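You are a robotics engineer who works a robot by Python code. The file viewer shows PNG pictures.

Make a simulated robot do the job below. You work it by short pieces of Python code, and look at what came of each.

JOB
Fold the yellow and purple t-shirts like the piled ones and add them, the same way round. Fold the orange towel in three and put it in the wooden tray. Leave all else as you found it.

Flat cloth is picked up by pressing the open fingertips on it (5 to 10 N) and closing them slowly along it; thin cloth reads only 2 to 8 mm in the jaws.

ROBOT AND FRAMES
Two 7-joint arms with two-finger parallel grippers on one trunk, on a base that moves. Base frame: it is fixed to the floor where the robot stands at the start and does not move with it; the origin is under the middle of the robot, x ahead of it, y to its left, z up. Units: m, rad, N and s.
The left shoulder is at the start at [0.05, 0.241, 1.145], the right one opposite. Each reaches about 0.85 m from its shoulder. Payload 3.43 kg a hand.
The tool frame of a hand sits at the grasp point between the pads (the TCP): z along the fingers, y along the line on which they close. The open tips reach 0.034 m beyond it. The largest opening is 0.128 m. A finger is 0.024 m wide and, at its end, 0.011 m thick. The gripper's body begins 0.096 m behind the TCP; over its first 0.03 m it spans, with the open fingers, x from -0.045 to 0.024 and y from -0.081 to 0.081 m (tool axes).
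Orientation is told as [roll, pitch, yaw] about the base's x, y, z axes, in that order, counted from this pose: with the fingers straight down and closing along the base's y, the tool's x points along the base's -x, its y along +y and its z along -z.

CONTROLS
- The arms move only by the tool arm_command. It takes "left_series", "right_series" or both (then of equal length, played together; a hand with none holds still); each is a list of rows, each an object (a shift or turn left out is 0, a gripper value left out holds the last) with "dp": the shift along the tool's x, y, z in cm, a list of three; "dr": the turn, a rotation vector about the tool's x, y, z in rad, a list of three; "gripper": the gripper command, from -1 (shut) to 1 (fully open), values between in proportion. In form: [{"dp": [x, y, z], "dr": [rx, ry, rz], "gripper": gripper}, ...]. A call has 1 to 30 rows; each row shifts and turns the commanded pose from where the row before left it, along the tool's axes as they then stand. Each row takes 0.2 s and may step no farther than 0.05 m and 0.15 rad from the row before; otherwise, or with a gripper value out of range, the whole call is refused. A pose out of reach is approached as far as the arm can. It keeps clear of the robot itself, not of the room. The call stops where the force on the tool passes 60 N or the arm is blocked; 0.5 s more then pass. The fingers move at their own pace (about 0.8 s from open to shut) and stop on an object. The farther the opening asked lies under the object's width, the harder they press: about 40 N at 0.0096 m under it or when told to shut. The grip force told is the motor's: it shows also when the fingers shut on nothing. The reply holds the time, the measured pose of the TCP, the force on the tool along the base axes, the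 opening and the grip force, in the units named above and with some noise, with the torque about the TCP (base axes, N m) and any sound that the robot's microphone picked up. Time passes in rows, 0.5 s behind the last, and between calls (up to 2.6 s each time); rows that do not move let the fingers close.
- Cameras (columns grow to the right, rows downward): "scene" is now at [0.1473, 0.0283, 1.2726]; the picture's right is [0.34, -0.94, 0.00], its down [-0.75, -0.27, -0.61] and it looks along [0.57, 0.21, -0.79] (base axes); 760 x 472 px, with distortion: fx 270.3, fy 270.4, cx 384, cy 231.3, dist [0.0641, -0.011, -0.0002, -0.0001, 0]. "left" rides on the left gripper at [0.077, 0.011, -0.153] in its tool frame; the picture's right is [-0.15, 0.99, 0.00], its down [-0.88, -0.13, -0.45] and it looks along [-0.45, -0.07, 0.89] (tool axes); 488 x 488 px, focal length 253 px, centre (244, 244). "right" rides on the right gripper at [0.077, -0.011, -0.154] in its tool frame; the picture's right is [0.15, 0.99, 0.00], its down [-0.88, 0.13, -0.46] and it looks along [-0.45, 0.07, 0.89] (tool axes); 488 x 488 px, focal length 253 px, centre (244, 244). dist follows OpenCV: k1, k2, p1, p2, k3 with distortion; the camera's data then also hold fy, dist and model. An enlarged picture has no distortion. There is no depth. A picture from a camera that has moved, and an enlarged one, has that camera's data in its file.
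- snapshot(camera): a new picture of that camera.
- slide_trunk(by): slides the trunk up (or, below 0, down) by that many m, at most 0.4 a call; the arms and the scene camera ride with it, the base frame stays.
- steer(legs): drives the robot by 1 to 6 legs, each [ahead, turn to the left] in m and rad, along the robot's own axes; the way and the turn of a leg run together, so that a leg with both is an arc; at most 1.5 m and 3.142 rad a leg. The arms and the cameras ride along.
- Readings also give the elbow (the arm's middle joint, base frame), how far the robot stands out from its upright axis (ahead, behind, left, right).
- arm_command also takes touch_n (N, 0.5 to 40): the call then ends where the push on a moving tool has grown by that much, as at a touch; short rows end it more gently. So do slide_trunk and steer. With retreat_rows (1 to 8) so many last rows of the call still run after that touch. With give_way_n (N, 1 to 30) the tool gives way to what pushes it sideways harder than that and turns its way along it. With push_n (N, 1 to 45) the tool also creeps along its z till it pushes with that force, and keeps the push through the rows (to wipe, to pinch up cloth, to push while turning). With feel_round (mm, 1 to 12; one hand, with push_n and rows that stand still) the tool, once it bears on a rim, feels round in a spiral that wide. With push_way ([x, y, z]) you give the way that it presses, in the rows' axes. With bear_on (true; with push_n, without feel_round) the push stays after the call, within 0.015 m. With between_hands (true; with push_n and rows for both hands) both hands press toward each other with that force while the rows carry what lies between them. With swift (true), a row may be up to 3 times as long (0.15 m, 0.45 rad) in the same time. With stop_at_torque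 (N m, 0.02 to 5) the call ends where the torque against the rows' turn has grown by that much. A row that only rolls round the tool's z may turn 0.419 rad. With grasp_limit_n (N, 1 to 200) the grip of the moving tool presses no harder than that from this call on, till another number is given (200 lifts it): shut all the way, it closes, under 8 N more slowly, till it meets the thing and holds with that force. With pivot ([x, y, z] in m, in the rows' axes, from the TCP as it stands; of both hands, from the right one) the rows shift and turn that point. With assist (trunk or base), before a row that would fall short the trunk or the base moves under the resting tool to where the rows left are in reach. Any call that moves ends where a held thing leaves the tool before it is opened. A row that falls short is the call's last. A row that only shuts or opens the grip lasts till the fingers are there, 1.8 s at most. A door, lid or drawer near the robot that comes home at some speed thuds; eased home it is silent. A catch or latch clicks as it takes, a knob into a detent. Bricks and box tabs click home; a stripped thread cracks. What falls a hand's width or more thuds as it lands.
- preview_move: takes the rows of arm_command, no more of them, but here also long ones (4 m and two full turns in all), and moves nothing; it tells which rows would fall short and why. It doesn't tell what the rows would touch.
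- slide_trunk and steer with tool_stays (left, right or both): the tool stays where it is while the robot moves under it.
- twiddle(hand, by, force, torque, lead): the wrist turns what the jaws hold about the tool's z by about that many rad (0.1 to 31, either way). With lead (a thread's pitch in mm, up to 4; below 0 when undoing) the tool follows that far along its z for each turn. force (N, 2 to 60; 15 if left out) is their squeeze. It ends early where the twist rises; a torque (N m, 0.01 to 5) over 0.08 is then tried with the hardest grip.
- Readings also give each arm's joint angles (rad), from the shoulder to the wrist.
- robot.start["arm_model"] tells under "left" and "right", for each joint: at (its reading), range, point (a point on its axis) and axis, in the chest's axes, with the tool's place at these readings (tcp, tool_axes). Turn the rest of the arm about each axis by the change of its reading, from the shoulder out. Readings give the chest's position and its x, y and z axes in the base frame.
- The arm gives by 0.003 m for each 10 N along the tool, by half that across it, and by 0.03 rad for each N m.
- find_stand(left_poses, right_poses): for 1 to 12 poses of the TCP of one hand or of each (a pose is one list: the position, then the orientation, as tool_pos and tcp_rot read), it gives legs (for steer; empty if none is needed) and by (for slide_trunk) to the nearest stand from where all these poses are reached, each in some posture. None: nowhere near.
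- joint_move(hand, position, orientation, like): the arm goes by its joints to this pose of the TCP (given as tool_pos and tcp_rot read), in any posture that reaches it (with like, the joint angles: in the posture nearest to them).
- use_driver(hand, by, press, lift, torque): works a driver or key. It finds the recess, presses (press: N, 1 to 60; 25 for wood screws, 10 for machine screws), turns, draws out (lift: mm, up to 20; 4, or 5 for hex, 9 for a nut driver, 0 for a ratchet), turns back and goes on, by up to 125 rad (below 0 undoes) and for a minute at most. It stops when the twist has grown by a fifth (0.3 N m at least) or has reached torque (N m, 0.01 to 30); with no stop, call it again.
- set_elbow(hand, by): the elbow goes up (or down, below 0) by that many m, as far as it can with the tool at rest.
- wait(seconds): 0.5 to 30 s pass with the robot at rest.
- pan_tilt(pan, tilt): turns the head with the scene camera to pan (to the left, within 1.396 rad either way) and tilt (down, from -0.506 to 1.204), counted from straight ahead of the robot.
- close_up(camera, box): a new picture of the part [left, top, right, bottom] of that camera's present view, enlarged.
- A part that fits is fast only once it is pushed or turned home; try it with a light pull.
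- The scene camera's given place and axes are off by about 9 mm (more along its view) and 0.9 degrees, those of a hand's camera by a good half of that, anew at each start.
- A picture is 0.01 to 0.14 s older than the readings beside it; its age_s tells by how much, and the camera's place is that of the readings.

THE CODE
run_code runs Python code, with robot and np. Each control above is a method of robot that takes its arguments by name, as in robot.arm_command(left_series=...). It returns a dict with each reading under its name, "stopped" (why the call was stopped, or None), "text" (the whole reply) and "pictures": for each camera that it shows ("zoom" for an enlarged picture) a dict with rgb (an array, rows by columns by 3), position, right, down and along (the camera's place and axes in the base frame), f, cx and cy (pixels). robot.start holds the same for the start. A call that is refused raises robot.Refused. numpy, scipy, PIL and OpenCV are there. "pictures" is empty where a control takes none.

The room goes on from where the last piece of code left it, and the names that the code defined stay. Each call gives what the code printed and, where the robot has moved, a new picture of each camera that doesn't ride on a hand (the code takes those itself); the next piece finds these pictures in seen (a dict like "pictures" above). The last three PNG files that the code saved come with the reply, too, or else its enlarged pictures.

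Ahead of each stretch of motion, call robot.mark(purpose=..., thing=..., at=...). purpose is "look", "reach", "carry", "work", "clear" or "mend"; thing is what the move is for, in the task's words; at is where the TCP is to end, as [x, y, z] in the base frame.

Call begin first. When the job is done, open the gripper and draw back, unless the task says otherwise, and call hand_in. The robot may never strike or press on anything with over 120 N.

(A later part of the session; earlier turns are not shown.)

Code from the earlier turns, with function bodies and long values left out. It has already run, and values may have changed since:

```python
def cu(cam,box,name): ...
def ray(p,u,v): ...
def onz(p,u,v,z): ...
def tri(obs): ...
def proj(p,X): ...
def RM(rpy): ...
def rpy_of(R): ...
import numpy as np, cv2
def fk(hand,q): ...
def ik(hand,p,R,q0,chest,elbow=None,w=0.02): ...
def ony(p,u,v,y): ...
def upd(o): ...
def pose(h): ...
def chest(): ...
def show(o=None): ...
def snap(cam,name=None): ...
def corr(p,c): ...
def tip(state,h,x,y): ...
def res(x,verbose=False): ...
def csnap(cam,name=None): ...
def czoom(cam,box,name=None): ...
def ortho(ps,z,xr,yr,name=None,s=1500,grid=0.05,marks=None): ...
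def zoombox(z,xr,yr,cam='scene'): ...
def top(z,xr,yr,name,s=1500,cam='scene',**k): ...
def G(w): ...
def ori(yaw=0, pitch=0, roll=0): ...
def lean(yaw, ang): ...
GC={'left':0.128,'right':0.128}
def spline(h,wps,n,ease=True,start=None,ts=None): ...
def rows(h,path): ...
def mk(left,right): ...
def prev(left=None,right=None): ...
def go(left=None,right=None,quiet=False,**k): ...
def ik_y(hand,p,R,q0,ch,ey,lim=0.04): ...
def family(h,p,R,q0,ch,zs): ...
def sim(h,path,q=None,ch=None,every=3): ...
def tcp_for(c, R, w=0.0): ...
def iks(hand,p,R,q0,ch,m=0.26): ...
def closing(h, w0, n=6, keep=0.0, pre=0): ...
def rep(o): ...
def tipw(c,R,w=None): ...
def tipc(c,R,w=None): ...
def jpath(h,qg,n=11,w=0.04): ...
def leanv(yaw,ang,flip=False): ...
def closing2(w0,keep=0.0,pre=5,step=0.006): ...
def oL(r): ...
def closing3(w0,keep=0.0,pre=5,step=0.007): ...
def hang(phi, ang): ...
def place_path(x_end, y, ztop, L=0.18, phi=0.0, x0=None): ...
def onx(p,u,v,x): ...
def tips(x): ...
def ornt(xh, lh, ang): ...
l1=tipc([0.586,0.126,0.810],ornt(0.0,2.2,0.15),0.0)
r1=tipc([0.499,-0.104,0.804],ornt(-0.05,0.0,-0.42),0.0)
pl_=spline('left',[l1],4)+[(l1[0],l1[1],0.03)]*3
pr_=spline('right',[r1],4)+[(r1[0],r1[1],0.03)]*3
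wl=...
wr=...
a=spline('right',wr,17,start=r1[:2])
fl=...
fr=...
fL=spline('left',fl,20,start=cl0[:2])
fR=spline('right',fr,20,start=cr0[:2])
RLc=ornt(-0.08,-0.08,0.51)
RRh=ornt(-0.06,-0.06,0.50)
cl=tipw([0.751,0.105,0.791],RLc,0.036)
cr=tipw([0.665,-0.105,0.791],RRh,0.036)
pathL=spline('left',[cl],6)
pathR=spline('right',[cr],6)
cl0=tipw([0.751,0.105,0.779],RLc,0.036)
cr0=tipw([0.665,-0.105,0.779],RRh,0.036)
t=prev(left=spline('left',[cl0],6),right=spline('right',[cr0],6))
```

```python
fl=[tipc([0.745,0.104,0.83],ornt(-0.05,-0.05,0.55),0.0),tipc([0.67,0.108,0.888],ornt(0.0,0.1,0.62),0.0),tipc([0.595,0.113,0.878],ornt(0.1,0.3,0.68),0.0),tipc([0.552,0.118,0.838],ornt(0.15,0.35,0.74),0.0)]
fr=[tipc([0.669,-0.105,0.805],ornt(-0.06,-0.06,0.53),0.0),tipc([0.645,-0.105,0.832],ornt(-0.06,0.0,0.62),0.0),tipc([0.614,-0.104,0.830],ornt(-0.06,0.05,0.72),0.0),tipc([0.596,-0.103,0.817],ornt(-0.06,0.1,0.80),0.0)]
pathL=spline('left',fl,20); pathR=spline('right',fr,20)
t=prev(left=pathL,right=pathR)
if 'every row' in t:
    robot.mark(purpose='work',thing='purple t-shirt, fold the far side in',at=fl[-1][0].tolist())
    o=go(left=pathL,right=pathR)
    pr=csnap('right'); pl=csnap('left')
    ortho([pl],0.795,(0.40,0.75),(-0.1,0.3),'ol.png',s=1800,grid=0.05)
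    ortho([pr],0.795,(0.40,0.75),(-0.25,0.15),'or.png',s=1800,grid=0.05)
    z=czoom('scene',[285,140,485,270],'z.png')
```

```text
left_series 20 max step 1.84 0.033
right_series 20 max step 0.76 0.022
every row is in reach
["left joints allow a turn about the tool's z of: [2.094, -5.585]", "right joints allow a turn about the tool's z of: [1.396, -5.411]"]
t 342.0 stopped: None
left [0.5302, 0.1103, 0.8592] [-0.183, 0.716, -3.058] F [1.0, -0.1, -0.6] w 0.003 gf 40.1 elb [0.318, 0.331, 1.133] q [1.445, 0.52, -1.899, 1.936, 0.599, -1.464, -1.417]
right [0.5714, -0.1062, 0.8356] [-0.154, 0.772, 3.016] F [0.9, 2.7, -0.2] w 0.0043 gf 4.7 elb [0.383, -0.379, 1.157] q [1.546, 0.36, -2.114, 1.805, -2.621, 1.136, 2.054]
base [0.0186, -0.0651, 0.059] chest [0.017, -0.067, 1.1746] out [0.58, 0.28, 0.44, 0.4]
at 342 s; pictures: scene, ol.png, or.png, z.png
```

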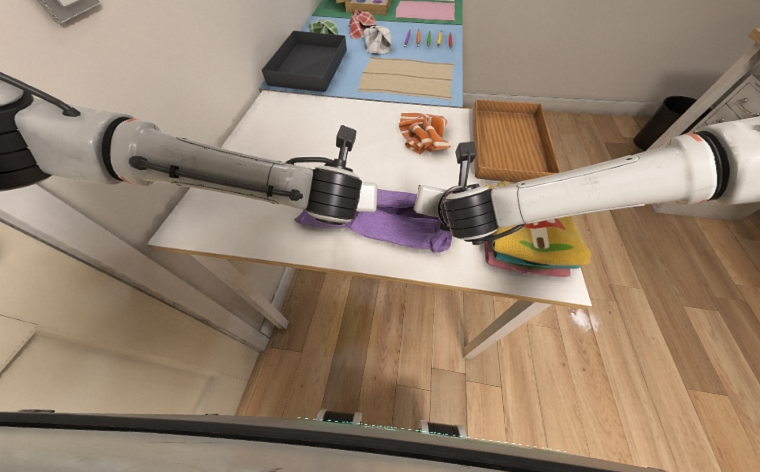

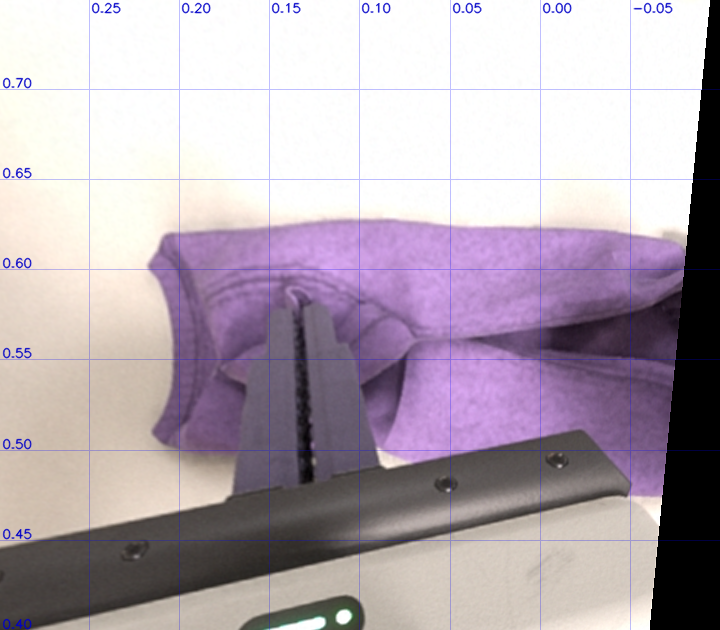

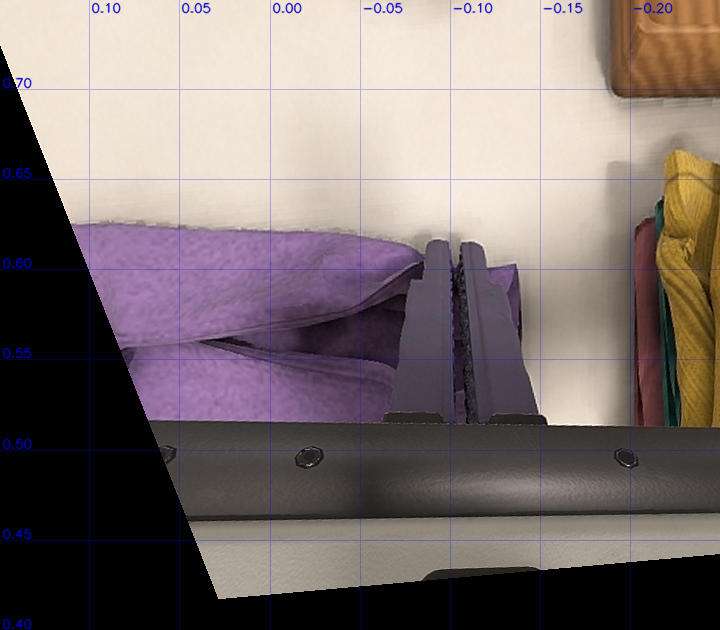

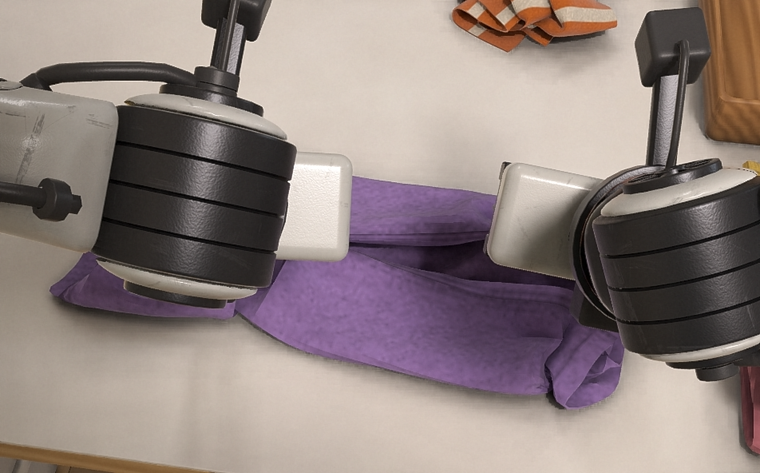

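```python
fl=[tipc([0.60,0.110,0.868],ornt(0.1,0.3,0.68),0.0),tipc([0.652,0.104,0.876],ornt(0.05,0.2,0.64),0.0),tipc([0.615,0.102,0.862],ornt(0.1,0.3,0.70),0.0),tipc([0.572,0.100,0.828],ornt(0.15,0.35,0.76),0.0)]
fr=[tipc([0.615,-0.103,0.826],ornt(-0.06,0.08,0.74),0.0),tipc([0.636,-0.103,0.826],ornt(-0.06,0.05,0.70),0.0),tipc([0.618,-0.103,0.822],ornt(-0.06,0.08,0.76),0.0),tipc([0.600,-0.103,0.810],ornt(-0.06,0.1,0.82),0.0)]
pathL=spline('left',fl,16); pathR=spline('right',fr,16)
t=prev(left=pathL,right=pathR)
if 'every row' in t:
    robot.mark(purpose='mend',thing='purple t-shirt, widen the far fold',at=fl[-1][0].tolist())
    o=go(left=pathL,right=pathR)
    pr=csnap('right'); pl=csnap('left')
    ortho([pl],0.795,(0.40,0.75),(-0.1,0.3),'ol.png',s=1800,grid=0.05)
    ortho([pr],0.795,(0.40,0.75),(-0.25,0.15),'or.png',s=1800,grid=0.05)
    z=czoom('scene',[285,140,485,270],'z.png')
```

```text
left_series 16 max step 2.12 0.036
right_series 16 max step 0.91 0.022
every row is in reach
["left joints allow a turn about the tool's z of: [2.094, -5.411]", "right joints allow a turn about the tool's z of: [1.222, -5.411]"]
t 345.8 stopped: None
left [0.5499, 0.0917, 0.8526] [-0.185, 0.735, -3.065] F [1.3, 0.2, 0.2] w 0.003 gf 39.5 elb [0.329, 0.31, 1.128] q [1.436, 0.443, -1.902, 1.838, 0.593, -1.438, -1.419]
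right [0.5753, -0.1056, 0.8332] [-0.176, 0.808, 3.007] F [-0.6, 0.1, 1.2] w 0.0043 gf 4.9 elb [0.383, -0.378, 1.153] q [1.539, 0.356, -2.135, 1.803, -2.688, 1.134, 2.098]
base [0.0186, -0.0651, 0.059] chest [0.0171, -0.0671, 1.1734] out [0.59, 0.28, 0.42, 0.4]
at 346 s; pictures: scene, ol.png, or.png, z.png
```

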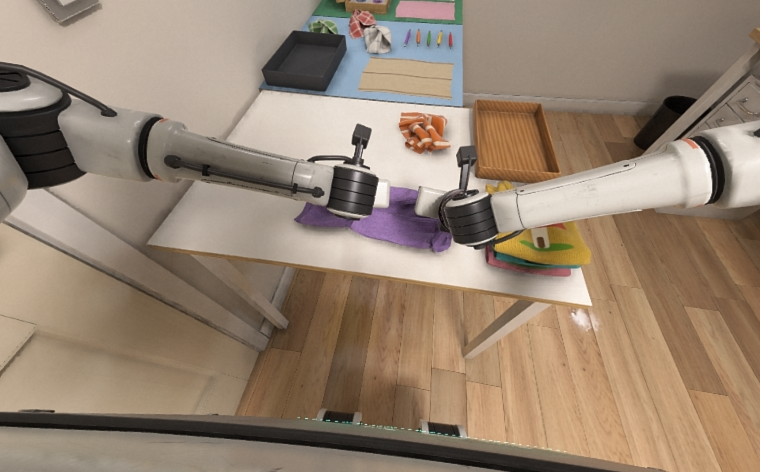

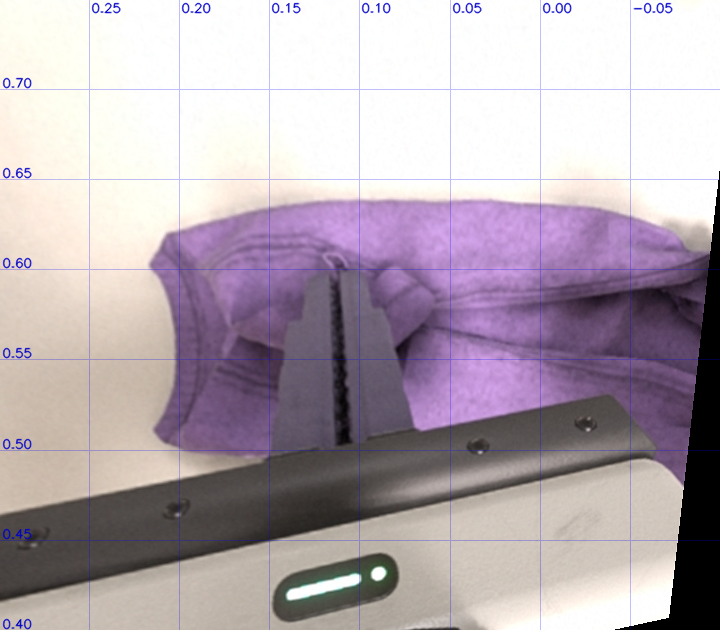

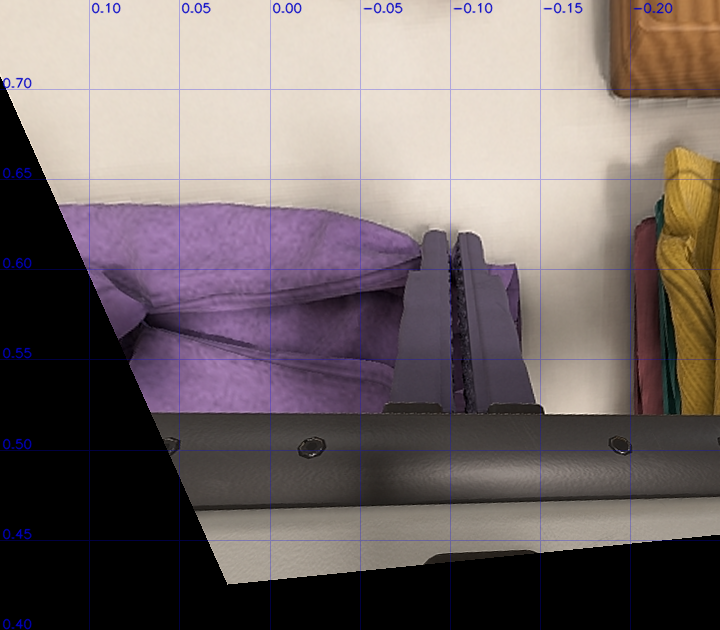

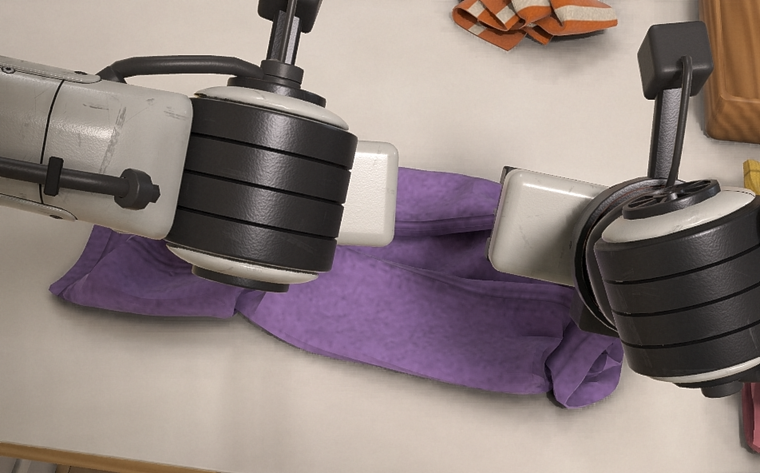

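```python
l1=tipc([0.558,0.098,0.824],ornt(0.15,0.35,0.76),0.0)
r1=tipc([0.586,-0.104,0.805],ornt(-0.06,0.1,0.80),0.0)
pl_=spline('left',[l1],3)+[(l1[0],l1[1],0.03)]*3
pr_=spline('right',[r1],3)+[(r1[0],r1[1],0.03)]*3
RLh=ornt(1.5,-1.62,0.48); RRh=ornt(1.5,1.28,0.48)
wl=[tipc([0.535,0.098,0.820],ornt(0.15,0.35,0.74),0.03),tipc([0.51,0.095,0.835],ornt(0.25,0.3,0.66),0.03),tipc([0.525,0.06,0.88],ornt(0.7,-0.3,0.48),0.04),tipc([0.575,-0.04,0.885],ornt(1.25,-1.2,0.45),0.04),tipc([0.598,-0.115,0.85],RLh,0.04)]
wr=[tipc([0.568,-0.104,0.803],ornt(-0.06,0.1,0.76),0.03),tipc([0.548,-0.106,0.822],ornt(0.05,0.2,0.70),0.03),tipc([0.515,-0.115,0.858],ornt(0.6,0.65,0.56),0.04),tipc([0.49,-0.12,0.862],ornt(1.2,1.1,0.5),0.04),tipc([0.478,-0.112,0.85],RRh,0.04)]
a=spline('left',wl,23,start=l1[:2],ts=None); pathL=pl_+[(r[0],r[1],max(r[2],0.03)) for r in a]
a=spline('right',wr,23,start=r1[:2]); pathR=pr_+[(r[0],r[1],max(r[2],0.03)) for r in a]
t=prev(left=pathL,right=pathR)
sim('left',pathL,every=4); sim('right',pathR,every=6)
print([np.round(tips(r),3).tolist() for r in pathR[6:14]]);print([np.round(tips(r),3).tolist() for r in pathL[6:14]])
```

```text
left_series 29 max step 1.84 0.106
right_series 29 max step 1.44 0.088
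every row is in reach
left 0 [0.546 0.091 0.851] [ 1.43  0.44 -1.91  1.85  0.58 -1.45 -1.41] 0.0 0.0 elb [0.329 0.31  1.127]
left 4 [0.536 0.09  0.849] [ 1.42  0.44 -1.91  1.88  0.57 -1.47 -1.38] 0.0 0.0 elb [0.328 0.31  1.124]
left 8 [0.493 0.089 0.856] [ 1.42  0.51 -1.87  2.03  0.62 -1.52 -1.29] 0.0 0.0 elb [0.318 0.329 1.125]
left 12 [0.496 0.081 0.89 ] [ 1.43  0.63 -1.69  2.05  0.83 -1.42 -1.22] 0.0 0.0 elb [0.301 0.358 1.135]
left 16 [0.513 0.061 0.911] [ 1.39  0.68 -1.53  1.95  1.06 -1.27 -1.13] 0.0 0.0 elb [0.291 0.37  1.129]
left 20 [0.546 0.014 0.915] [ 1.36  0.52 -1.41  1.63  1.33 -1.24 -1.05] 0.0 0.0 elb [0.316 0.33  1.118]
left 24 [ 0.578 -0.044  0.911] [ 1.33  0.3  -1.34  1.25  1.51 -1.25 -0.99] 0.0 0.0 elb [0.341 0.267 1.106]
left 28 [ 0.599 -0.099  0.88 ] [ 1.32 -0.   -1.3   0.74  1.61 -1.3  -1.05] 0.0 0.0 elb [0.354 0.176 1.1  ]
max elbow y 0.372
right 0 [ 0.571 -0.106  0.832] [ 1.54  0.35 -2.14  1.81 -2.68  1.14  2.11] 0.0 0.0 elb [ 0.384 -0.377  1.155]
right 6 [ 0.549 -0.106  0.828] [ 1.58  0.34 -2.18  1.87 -2.63  1.16  2.14] 0.0 0.0 elb [ 0.385 -0.373  1.163]
right 12 [ 0.512 -0.118  0.871] [ 1.81  0.5  -2.24  2.07 -2.44  0.89  1.78] 0.0 0.0 elb [ 0.365 -0.421  1.227]
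right 18 [ 0.494 -0.13   0.89 ] [ 2.02  0.57 -2.4   2.06 -2.06  0.5   1.02] 0.0 0.0 elb [ 0.34  -0.445  1.276]
right 24 [ 0.48  -0.134  0.89 ] [ 1.97  0.66 -2.32  1.99 -1.54  0.51  0.  ] 0.0 0.0 elb [ 0.332 -0.469  1.259]
right 28 [ 0.473 -0.127  0.88 ] [ 1.91  0.66 -2.28  1.94 -1.44  0.54 -0.31] 0.0 0.0 elb [ 0.337 -0.466  1.245]
max elbow y -0.372
[[0.573, -0.104, 0.803], [0.562, -0.104, 0.805], [0.552, -0.105, 0.816], [0.546, -0.106, 0.825], [0.54, -0.108, 0.831], [0.535, -0.109, 0.838], [0.531, -0.11, 0.844], [0.526, -0.112, 0.85]]
[[0.542, 0.098, 0.821], [0.528, 0.098, 0.821], [0.514, 0.096, 0.83], [0.51, 0.094, 0.838], [0.51, 0.091, 0.845], [0.511, 0.088, 0.853], [0.513, 0.083, 0.861], [0.516, 0.077, 0.869]]
at 346 s; pictures: scene
```

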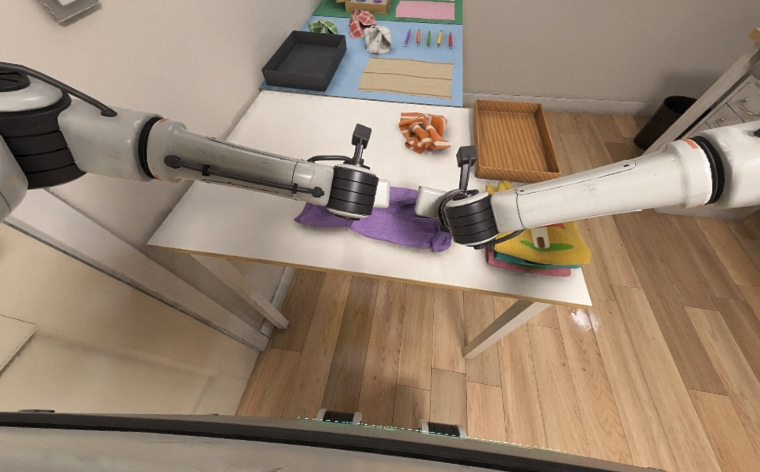

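```python
wl=[tipc([0.537,0.098,0.820],ornt(0.15,0.35,0.74),0.03),tipc([0.525,0.09,0.838],ornt(0.25,0.35,0.66),0.03),tipc([0.548,0.04,0.878],ornt(0.7,0.0,0.42),0.04),tipc([0.582,-0.05,0.882],ornt(1.25,-1.15,0.40),0.04),tipc([0.598,-0.115,0.85],RLh,0.04)]
a=spline('left',wl,23,start=l1[:2]); pathL=pl_+[(r[0],r[1],max(r[2],0.03)) for r in a]
t=prev(left=pathL,right=pathR)
sim('left',pathL,every=30)
if 'every row' in t:
    robot.mark(purpose='reach',thing='purple t-shirt, hem corners for the half fold',at=wr[-1][0].tolist())
    o=go(left=pathL,right=pathR)
    pr=csnap('right'); pl=csnap('left')
    ortho([pl],0.795,(0.40,0.72),(-0.2,0.26),'ol.png',s=1800,grid=0.05)
    ortho([pr],0.795,(0.40,0.72),(-0.2,0.26),'or.png',s=1800,grid=0.05)
    z=czoom('scene',[285,140,485,270],'z.png')
```

```text
left_series 29 max step 1.61 0.103
right_series 29 max step 1.44 0.088
every row is in reach
left 0 [0.546 0.091 0.851] [ 1.43  0.44 -1.91  1.85  0.58 -1.45 -1.41] 0.0 0.0 elb [0.329 0.31  1.127]
left 28 [ 0.599 -0.099  0.88 ] [ 1.29 -0.01 -1.22  0.74  1.53 -1.33 -1.05] 0.0 0.0 elb [0.352 0.173 1.093]
max elbow y 0.323
["left joints allow a turn about the tool's z of: [1.92, -4.014]", "right joints allow a turn about the tool's z of: [3.491, -2.618]"]
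t 357.0 stopped: None
left [0.5995, -0.0992, 0.8792] [0.014, -0.478, -1.646] F [0.0, -0.3, 1.0] w 0.04 gf 0.0 elb [0.351, 0.171, 1.092] q [1.276, -0.017, -1.201, 0.733, 1.504, -1.333, -1.059]
right [0.4737, -0.1272, 0.8801] [0.115, 0.464, -1.609] F [-0.3, 0.0, -0.8] w 0.0403 gf 0.1 elb [0.334, -0.48, 1.218] q [1.791, 0.719, -2.129, 1.941, -1.525, 0.653, -0.291]
base [0.0186, -0.0651, 0.059] chest [0.017, -0.0671, 1.1747] out [0.65, 0.28, 0.3, 0.5]
at 357 s; pictures: scene, ol.png, or.png, z.png
```

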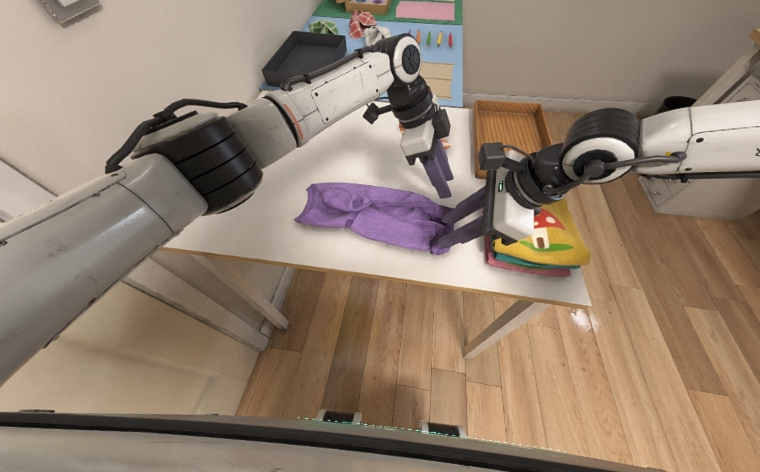

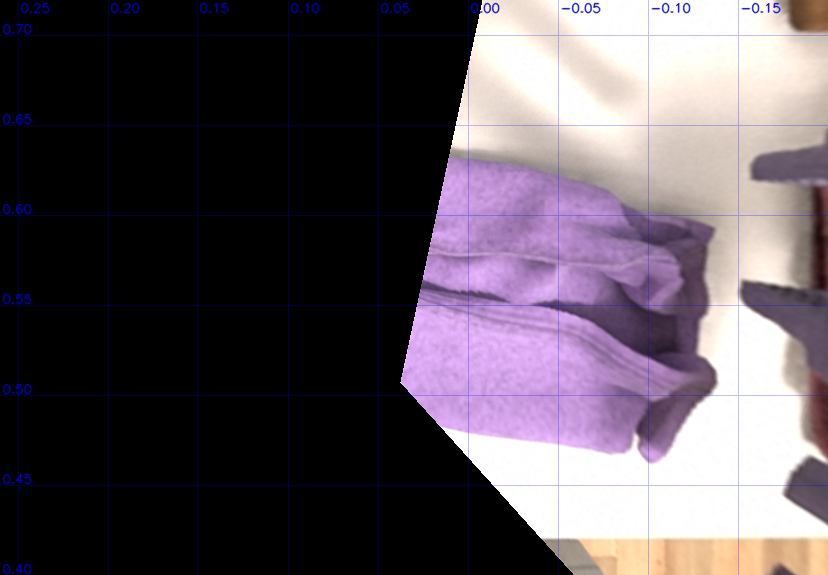

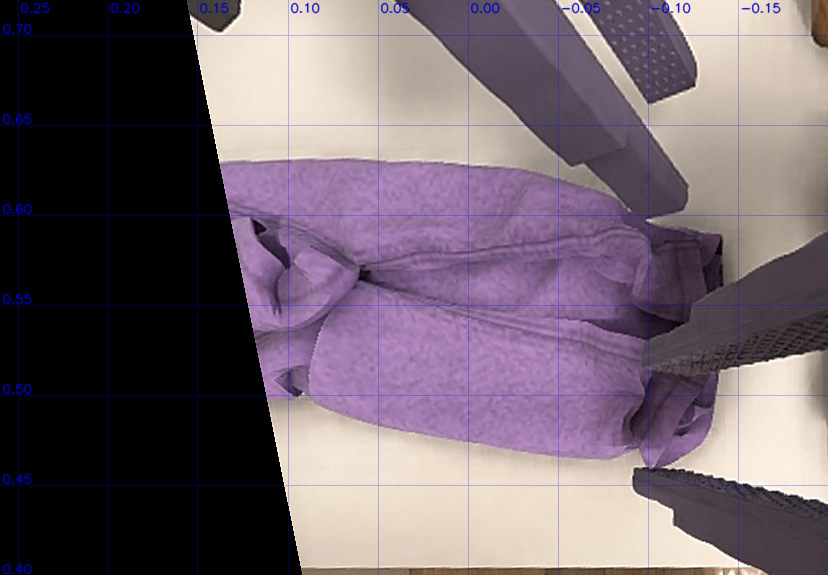

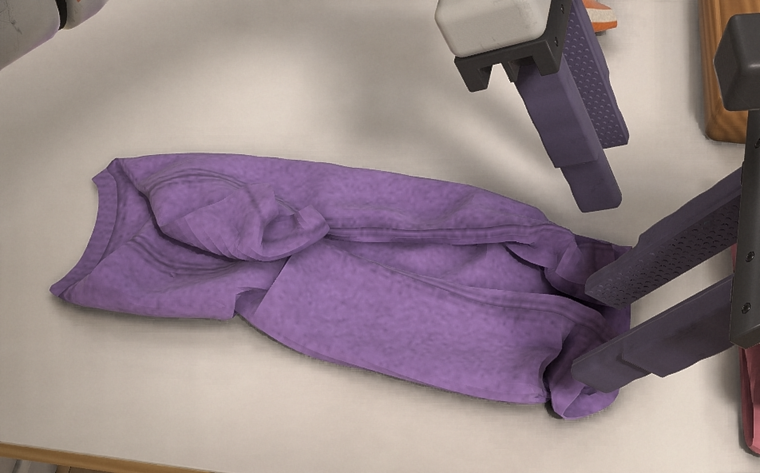

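```python
top(0.795,(0.40,0.72),(-0.2,0.26),'t.png',s=2000,grid=0.05)
z2=czoom('right',[100,0,380,280],'z2.png')
z=czoom('scene',[290,170,460,270],'z.png')
```

```text
at 357 s; pictures: t.png, z2.png, z.png
```

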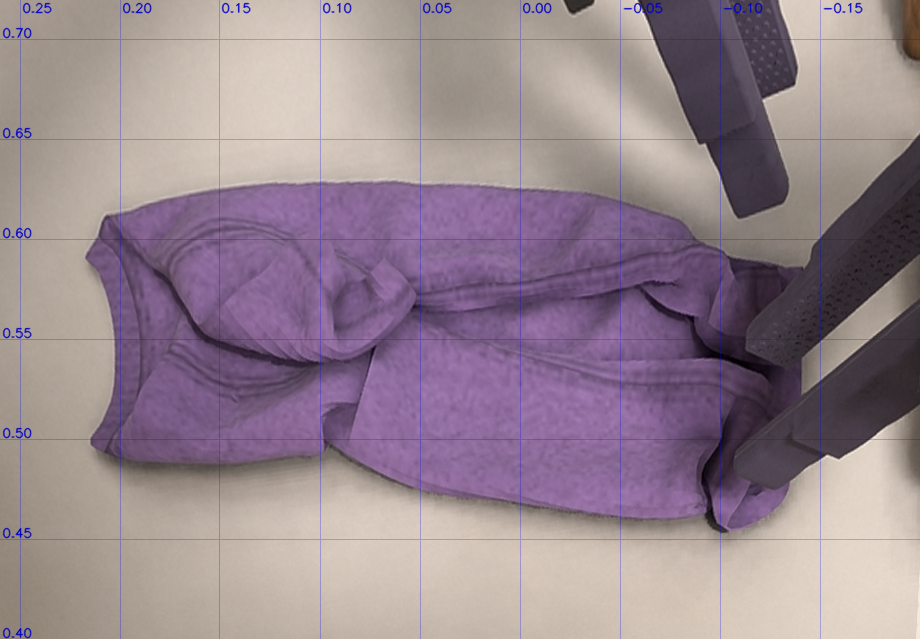

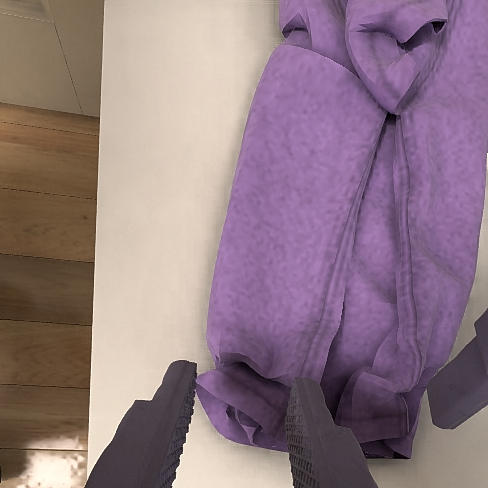

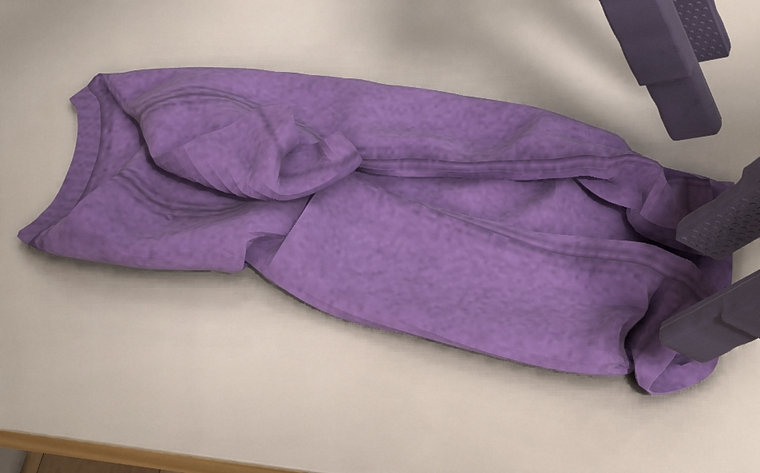

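```python
print('lump tip',tri([(z,361,160),(z2,392,114)]))
print('cuff corner',tri([(z,338,134),(z2,445,47)]))
print('lump hollow',tri([(z,316,147),(z2,402,43)]))
print('near flap pleat',tri([(z,271,262),(z2,276,47)]))
print('near hem pucker',tri([(z,655,394),(z2,197,380)]))
print('far flap corner',tri([(z,645,205),(z2,357,374)]))
print('far hem corner',tri([(z,733,183),(z2,411,457)]))
print('near seam end', tri([(z,700,268),(z2,325,380)]))
z3=czoom('left',[100,60,400,360],'z3.png')
```

```text
lump tip (array([0.561, 0.05 , 0.809]), [np.float64(6.115147811934415e-05), np.float64(6.115147811911407e-05)])
cuff corner (array([0.567, 0.063, 0.832]), [np.float64(0.008477572164508245), np.float64(0.008477572164508207)])
lump hollow (array([0.554, 0.071, 0.827]), [np.float64(0.0021759036065316455), np.float64(0.0021759036065313914)])
near flap pleat (array([0.497, 0.083, 0.8  ]), [np.float64(0.0010566645809730287), np.float64(0.0010566645809732672)])
near hem pucker (array([ 0.46 , -0.104,  0.788]), [np.float64(0.003326144888584424), np.float64(0.0033261448885844574)])
far flap corner (array([ 0.544, -0.095,  0.819]), [np.float64(0.0011582184030543986), np.float64(0.0011582184030544918)])
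far hem corner (array([ 0.597, -0.143,  0.783]), [np.float64(0.0012127945179449804), np.float64(0.0012127945179449384)])
near seam end (array([ 0.516, -0.111,  0.826]), [np.float64(0.012417793154156712), np.float64(0.012417793154156682)])
at 357 s; pictures: z3.png
```

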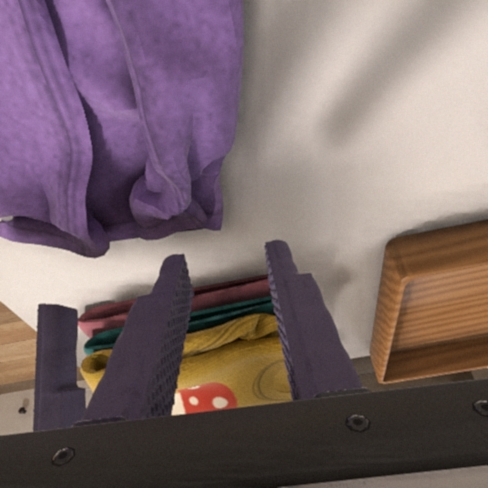

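```python
RS1=ornt(0.75,0.0,0.28)
wl=[tipc([0.612,-0.03,0.872],ornt(1.25,-1.2,0.36),0.04),tipc([0.625,0.075,0.858],ornt(0.9,-0.3,0.28),0.04),tipc([0.612,0.098,0.822],RS1,0.04),tipc([0.565,0.100,0.811],ornt(0.7,0.2,0.3),0.04),tipc([0.515,0.100,0.805],ornt(0.7,0.4,0.32),0.04),tipc([0.503,0.094,0.83],ornt(0.75,0.4,0.3),0.04),tipc([0.53,0.05,0.875],ornt(0.95,0.0,0.25),0.04)]
pathL=spline('left',wl,30,ts=[0,0.16,0.32,0.43,0.6,0.77,0.87,1.0]) if True else None
print([np.round(tips(r),3).tolist() for r in pathL])
t=prev(left=pathL)
sim('left',pathL,every=4)
```

```text
Traceback (most recent call last):
  File "code152", line 3, in <module>
    pathL=spline('left',wl,30,ts=[0,0.16,0.32,0.43,0.6,0.77,0.87,1.0]) if True else None
          ~~~~~~^^^^^^^^^^^^^^^^^^^^^^^^^^^^^^^^^^^^^^^^^^^^^^^^^^^^^^
ValueError: The length of `y` along `axis`=0 doesn't match the length of `x`
at 357 s; pictures: none, as the robot has not moved
```

```python
pathL=spline('left',wl,30,ts=[0.16,0.32,0.43,0.6,0.77,0.87,1.0])
print([np.round(tips(r),3).tolist() for r in pathL])
t=prev(left=pathL)
sim('left',pathL,every=4)
```

```text
[[0.6, -0.106, 0.854], [0.602, -0.095, 0.858], [0.604, -0.083, 0.863], [0.606, -0.068, 0.867], [0.609, -0.052, 0.87], [0.611, -0.035, 0.872], [0.614, -0.013, 0.871], [0.617, 0.014, 0.869], [0.621, 0.041, 0.865], [0.624, 0.065, 0.861], [0.625, 0.08, 0.855], [0.621, 0.09, 0.839], [0.614, 0.097, 0.824], [0.606, 0.098, 0.819], [0.596, 0.099, 0.816], [0.583, 0.099, 0.814], [0.57, 0.1, 0.812], [0.558, 0.1, 0.81], [0.544, 0.1, 0.808], [0.531, 0.1, 0.806], [0.521, 0.1, 0.805], [0.514, 0.1, 0.805], [0.508, 0.098, 0.812], [0.504, 0.096, 0.823], [0.503, 0.093, 0.833], [0.505, 0.086, 0.842], [0.51, 0.077, 0.851], [0.516, 0.068, 0.86], [0.523, 0.059, 0.868], [0.53, 0.05, 0.875]]
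left_series 30 max step 2.6 0.115
every row is in reach
left 0 [ 0.6   -0.091  0.884] [ 1.28  0.01 -1.21  0.78  1.49 -1.34 -1.06] 0.0 0.0 elb [0.352 0.181 1.093]
left 4 [ 0.606 -0.04   0.902] [ 1.31  0.17 -1.25  1.02  1.42 -1.35 -1.12] 0.0 0.0 elb [0.349 0.23  1.101]
left 8 [0.614 0.047 0.898] [ 1.34  0.35 -1.34  1.21  1.3  -1.37 -1.34] 0.0 0.0 elb [0.337 0.282 1.112]
left 12 [0.605 0.098 0.857] [ 1.32  0.44 -1.47  1.34  1.15 -1.32 -1.51] 0.0 0.0 elb [0.324 0.308 1.105]
left 16 [0.56  0.098 0.844] [ 1.3   0.5  -1.52  1.56  1.06 -1.38 -1.4 ] 0.0 0.0 elb [0.314 0.326 1.101]
left 20 [0.511 0.096 0.838] [ 1.28  0.54 -1.57  1.76  0.98 -1.47 -1.24] 0.0 0.0 elb [0.307 0.336 1.097]
left 24 [0.494 0.089 0.865] [ 1.31  0.55 -1.53  1.83  1.04 -1.55 -1.15] 0.0 0.0 elb [0.308 0.338 1.106]
left 28 [0.515 0.058 0.901] [ 1.34  0.49 -1.43  1.74  1.14 -1.55 -1.06] 0.0 0.0 elb [0.32  0.322 1.113]
left 29 [0.522 0.05  0.908] [ 1.35  0.46 -1.41  1.7   1.16 -1.55 -1.05] 0.0 0.0 elb [0.323 0.315 1.115]
max elbow y 0.338
at 357 s; pictures: scene
```

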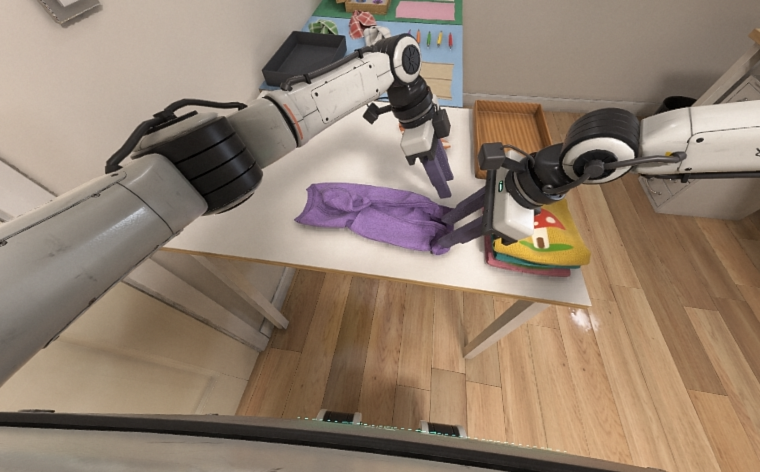

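```python
wl=[tipc([0.612,-0.03,0.872],ornt(1.25,-1.2,0.36),0.04),tipc([0.625,0.075,0.860],ornt(0.9,-0.3,0.28),0.04),tipc([0.614,0.098,0.827],RS1,0.04),tipc([0.565,0.100,0.818],ornt(0.7,0.2,0.3),0.04),tipc([0.515,0.100,0.812],ornt(0.7,0.4,0.32),0.04),tipc([0.503,0.094,0.836],ornt(0.75,0.4,0.3),0.04),tipc([0.53,0.03,0.878],ornt(1.0,-0.3,0.25),0.04)]
pathL=spline('left',wl,30,ts=[0.16,0.32,0.43,0.6,0.77,0.87,1.0])
robot.mark(purpose='work',thing='purple t-shirt, stroke the far sleeve flat',at=wl[4][0].tolist())
o=go(left=pathL)
pl=csnap('left','l.png')
z2=czoom('right',[100,0,380,280],'z2.png')
z=czoom('scene',[290,160,470,275],'z.png')
```

```text
["left joints allow a turn about the tool's z of: [2.094, -4.363]"]
t 363.3 stopped: None
left [0.5209, 0.0319, 0.9114] [0.243, 0.066, -2.131] F [1.1, -0.3, 0.5] w 0.04 gf 0.0 elb [0.324, 0.314, 1.1149] q [1.349, 0.459, -1.396, 1.695, 1.194, -1.503, -0.995]
right [0.4737, -0.1272, 0.88] [0.115, 0.464, -1.611] F [-1.0, -0.4, -1.1] w 0.0403 gf 0.1 elb [0.334, -0.48, 1.218] q [1.792, 0.719, -2.129, 1.941, -1.525, 0.653, -0.29]
base [0.0186, -0.0651, 0.059] chest [0.0171, -0.0671, 1.1744] out [0.55, 0.28, 0.42, 0.5]
at 363 s; pictures: scene, l.png, z2.png, z.png
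```

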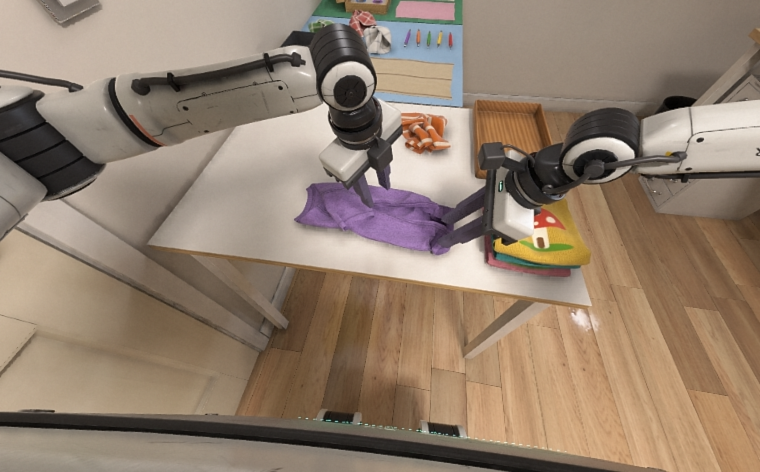

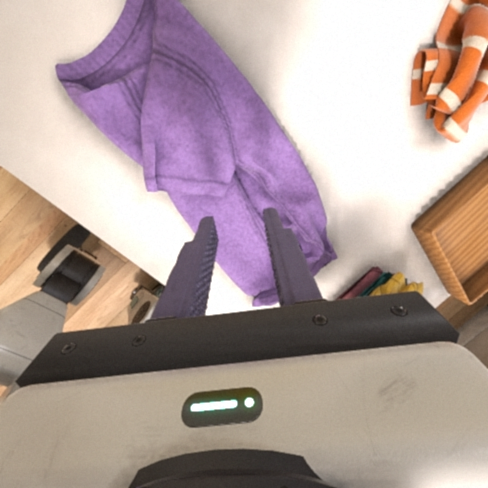

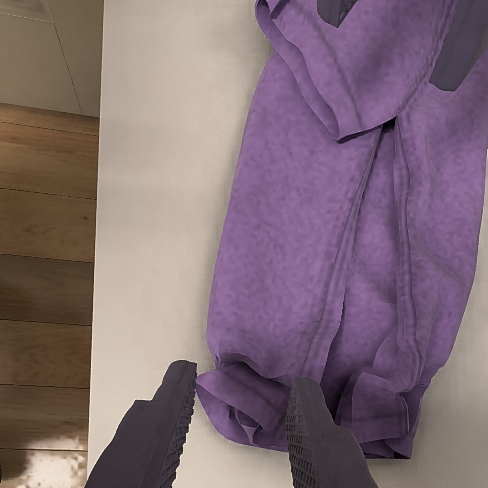

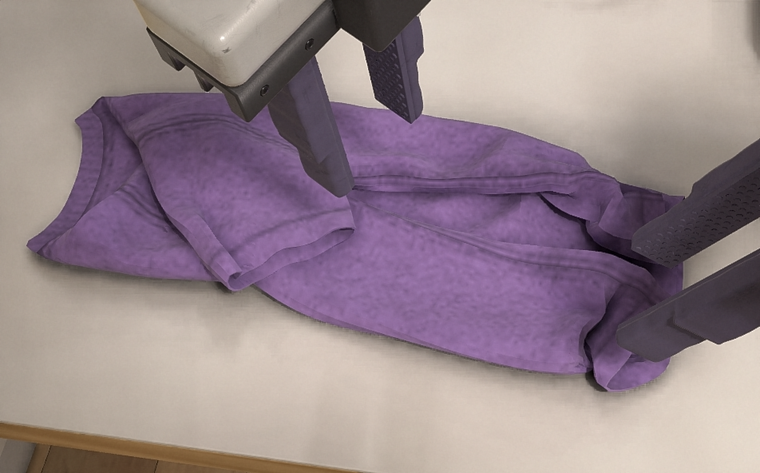

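```python
RLh=ornt(1.5,-1.64,0.48); RRh=ornt(1.5,1.33,0.46)
cl=tipw([0.588,-0.104,0.795],RLh,0.034); cr=tipw([0.473,-0.119,0.795],RRh,0.034)
print(tips(cl),tips(cr))
wl=[tipc([0.565,-0.06,0.872],ornt(1.35,-1.3,0.40),0.036),tipc([0.588,-0.112,0.835],RLh,0.034),cl]
pathL=spline('left',wl,14)
a=spline('right',[cr],8); p0,R0=pose('right')
pathR=[(p0,R0,0.04)]*6+a
t=prev(left=pathL,right=pathR)
t2=prev(left=pathL+spline('left',[(cl[0]+RLh[:,2]*0.014,RLh,0.034)],2,start=cl[:2]),right=pathR+spline('right',[(cr[0]+RRh[:,2]*0.014,RRh,0.034)],2,start=cr[:2]))
sim('left',pathL,every=14)
```

```text
[ 0.587 -0.115  0.801] [ 0.474 -0.108  0.8  ]
left_series 14 max step 2.38 0.078
right_series 14 max step 0.77 0.005
every row is in reach
left_series 16 max step 2.38 0.078
right_series 16 max step 0.77 0.005
every row is in reach
left 0 [0.523 0.027 0.911] [ 1.34  0.45 -1.38  1.67  1.21 -1.49 -0.98] 0.0 0.0 elb [0.325 0.311 1.113]
left 13 [ 0.588 -0.099  0.831] [ 1.19 -0.02 -1.21  0.72  1.47 -1.27 -1.09] 0.0 0.0 elb [0.343 0.17  1.066]
max elbow y 0.311
at 363 s; pictures: scene
```

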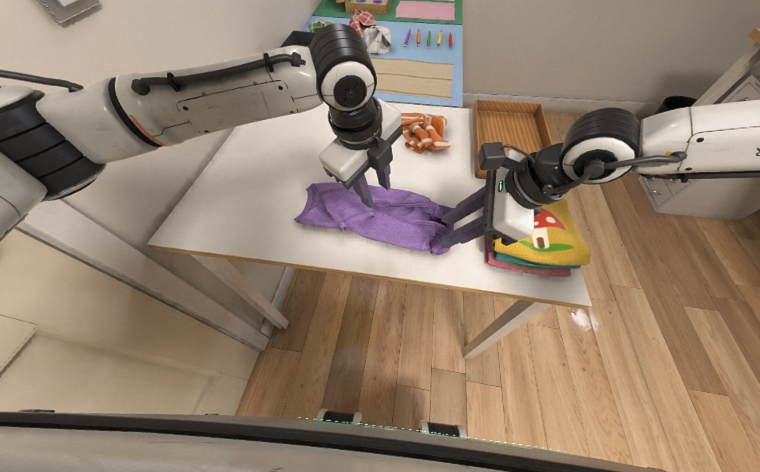

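```python
robot.mark(purpose='reach',thing='purple t-shirt, hem corners for the half fold',at=cr[0].tolist())
o=go(left=pathL,right=pathR,quiet=True)
pr0=csnap('right','r0.png')
o=robot.arm_command(left_series=closing2(0.034,-0.6,pre=5),right_series=closing2(0.034,0.6,pre=5),push_n=7.0); GC['right']=0.0; GC['left']=0.0
upd(o); show()
z2=czoom('right',[100,60,380,340],'z2.png')
z=czoom('scene',[350,170,480,275],'z.png')
```

```text
left [0.5801, -0.1063, 0.8205] [0.005, -0.48, -1.642] F [2.5, -0.2, 7.7] w 0.0077 gf 3.7 elb [0.339, 0.17, 1.057] q [1.155, -0.021, -1.194, 0.756, 1.429, -1.26, -1.068]
right [0.4805, -0.1147, 0.8198] [0.092, 0.461, -1.621] F [0.8, -1.2, 7.1] w 0.0075 gf 3.9 elb [0.354, -0.455, 1.186] q [1.655, 0.62, -2.161, 1.808, -1.574, 0.562, -0.293]
base [0.0186, -0.0651, 0.059] chest [0.016, -0.067, 1.1748] out [0.64, 0.28, 0.3, 0.48]
at 375 s; pictures: scene, r0.png, z2.png, z.png
```

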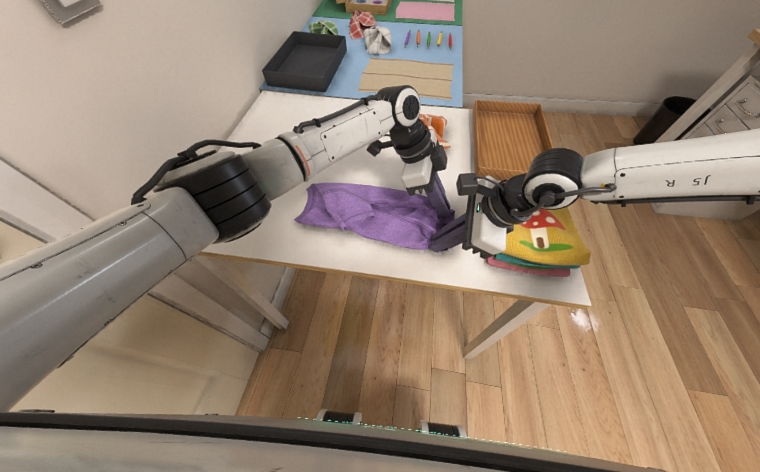

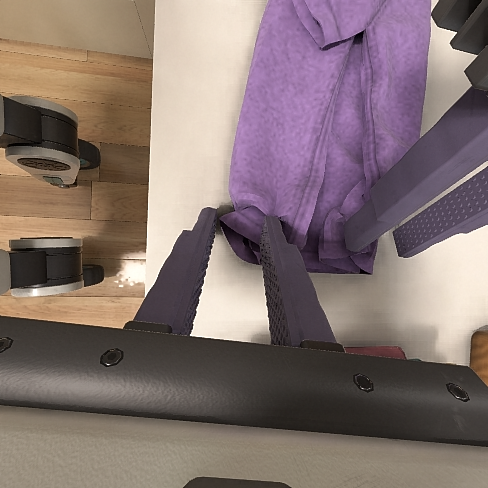

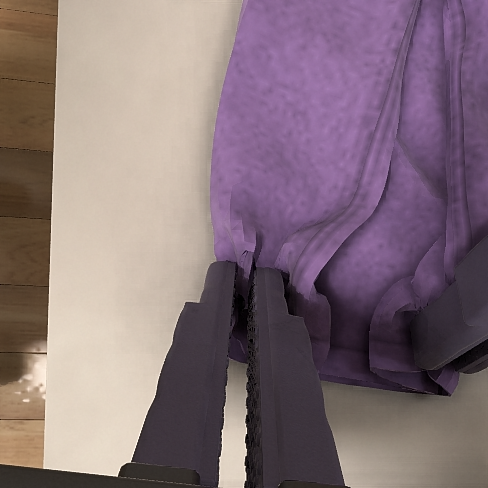

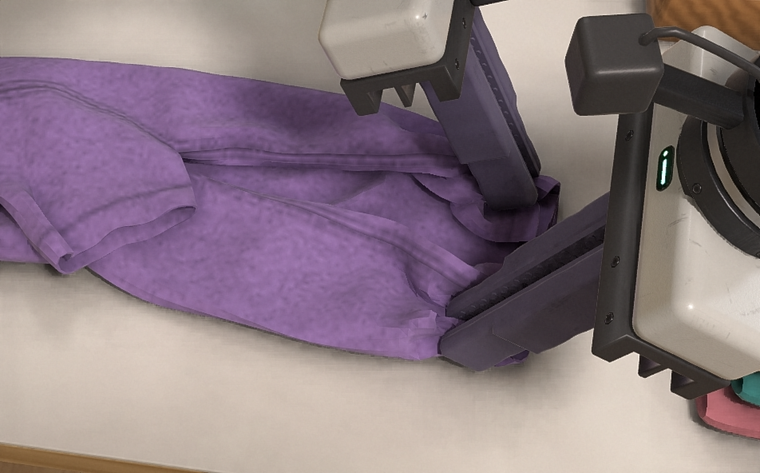

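```python
wl=[tipc([0.582,-0.108,0.845],ornt(1.5,-1.64,0.48),0.0),tipc([0.590,-0.055,0.908],ornt(1.5,-1.64,0.48),0.0),tipc([0.598,0.03,0.935],ornt(1.52,-1.55,0.48),0.0),tipc([0.605,0.11,0.905],ornt(1.55,-1.4,0.50),0.0),tipc([0.609,0.158,0.842],ornt(1.57,-1.3,0.55),0.0)]
wr=[tipc([0.485,-0.090,0.838],ornt(1.5,1.33,0.44),0.0),tipc([0.488,-0.043,0.893],ornt(1.5,1.33,0.38),0.0),tipc([0.493,0.03,0.917],ornt(1.52,1.3,0.32),0.0),tipc([0.498,0.10,0.892],ornt(1.55,1.25,0.26),0.0),tipc([0.501,0.140,0.838],ornt(1.57,1.2,0.24),0.0)]
pathL=spline('left',wl,28); pathR=spline('right',wr,28)
t=prev(left=pathL,right=pathR)
sim('left',pathL,every=7); sim('right',pathR,every=9)
```

```text
left_series 28 max step 1.86 0.015
right_series 28 max step 1.63 0.014
every row is in reach
left 0 [ 0.58  -0.105  0.829] [ 1.17 -0.01 -1.19  0.77  1.43 -1.27 -1.05] 0.0 0.0 elb [0.339 0.172 1.06 ]
left 7 [ 0.587 -0.072  0.909] [ 1.27  0.1  -1.14  0.92  1.49 -1.42 -0.98] 0.0 0.0 elb [0.348 0.208 1.091]
left 14 [0.597 0.033 0.964] [ 1.32  0.33 -1.07  1.06  1.55 -1.54 -1.03] 0.0 0.0 elb [0.337 0.28  1.111]
left 21 [0.603 0.137 0.927] [ 1.21  0.56 -1.02  1.13  1.56 -1.46 -1.19] 0.0 0.0 elb [0.299 0.343 1.089]
left 27 [0.604 0.175 0.871] [ 1.09  0.62 -0.99  1.08  1.58 -1.35 -1.34] 0.0 0.0 elb [0.278 0.358 1.064]
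max elbow y 0.358
right 0 [ 0.481 -0.114  0.827] [ 1.67  0.62 -2.15  1.82 -1.56  0.58 -0.3 ] 0.0 0.0 elb [ 0.352 -0.455  1.19 ]
right 9 [ 0.484 -0.064  0.918] [ 1.84  0.48 -2.03  1.79 -1.37  0.81 -0.24] 0.0 0.0 elb [ 0.363 -0.415  1.242]
right 18 [0.493 0.065 0.939] [ 1.82  0.02 -1.94  1.37 -1.25  0.99 -0.22] 0.0 0.0 elb [ 0.382 -0.273  1.245]
right 27 [0.498 0.132 0.871] [ 1.64 -0.27 -1.99  0.97 -1.27  1.01 -0.32] 0.0 0.0 elb [ 0.368 -0.185  1.188]
max elbow y -0.185
at 375 s; pictures: scene
```

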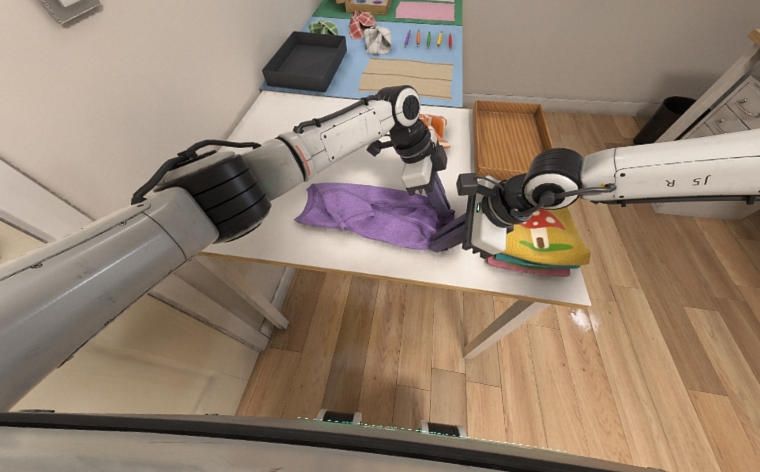

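```python
wl=[tipc([0.582,-0.108,0.845],ornt(1.5,-1.64,0.47),0.0),tipc([0.590,-0.055,0.908],ornt(1.5,-1.62,0.44),0.0),tipc([0.598,0.03,0.935],ornt(1.52,-1.55,0.40),0.0),tipc([0.605,0.11,0.905],ornt(1.55,-1.45,0.36),0.0),tipc([0.609,0.156,0.842],ornt(1.57,-1.35,0.36),0.0)]
wr=[tipc([0.485,-0.090,0.838],ornt(1.5,1.33,0.44),0.0),tipc([0.488,-0.043,0.893],ornt(1.5,1.33,0.40),0.0),tipc([0.493,0.03,0.917],ornt(1.52,1.25,0.36),0.0),tipc([0.498,0.10,0.892],ornt(1.55,1.15,0.34),0.0),tipc([0.501,0.140,0.838],ornt(1.57,1.1,0.34),0.0)]
pathL=spline('left',wl,28); pathR=spline('right',wr,28)
t=prev(left=pathL,right=pathR)
sim('left',pathL,every=27)
if 'every row' in t:
    robot.mark(purpose='work',thing='purple t-shirt, fold in half',at=wr[-1][0].tolist())
    o=go(left=pathL,right=pathR)
    pr=csnap('right','r.png'); pl=csnap('left','l.png')
    z=czoom('scene',[270,140,450,270],'z.png')
```

```text
left_series 28 max step 1.84 0.012
right_series 28 max step 1.62 0.011
every row is in reach
left 0 [ 0.58  -0.105  0.829] [ 1.17 -0.01 -1.19  0.77  1.43 -1.27 -1.05] 0.0 0.0 elb [0.339 0.172 1.06 ]
left 27 [0.606 0.168 0.874] [ 1.2   0.54 -1.11  1.05  1.47 -1.44 -1.22] 0.0 0.0 elb [0.301 0.337 1.084]
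max elbow y 0.337
["left joints allow a turn about the tool's z of: [1.745, -4.189]", "right joints allow a turn about the tool's z of: [2.967, -2.793]"]
t 380.8 stopped: None
left [0.6067, 0.1686, 0.8701] [0.077, -0.347, -1.587] F [-0.5, -2.0, 0.6] w 0.0022 gf 28.9 elb [0.302, 0.336, 1.082] q [1.197, 0.538, -1.105, 1.04, 1.464, -1.442, -1.23]
right [0.4953, 0.1296, 0.8643] [0.152, 0.295, -1.546] F [-0.2, -1.0, -0.8] w 0.004 gf 37.8 elb [0.377, -0.208, 1.192] q [1.658, -0.195, -2.009, 1.15, -1.384, 0.876, -0.19]
base [0.0186, -0.0651, 0.059] chest [0.017, -0.0672, 1.1736] out [0.66, 0.28, 0.46, 0.3]
at 381 s; pictures: scene, r.png, l.png, z.png
```

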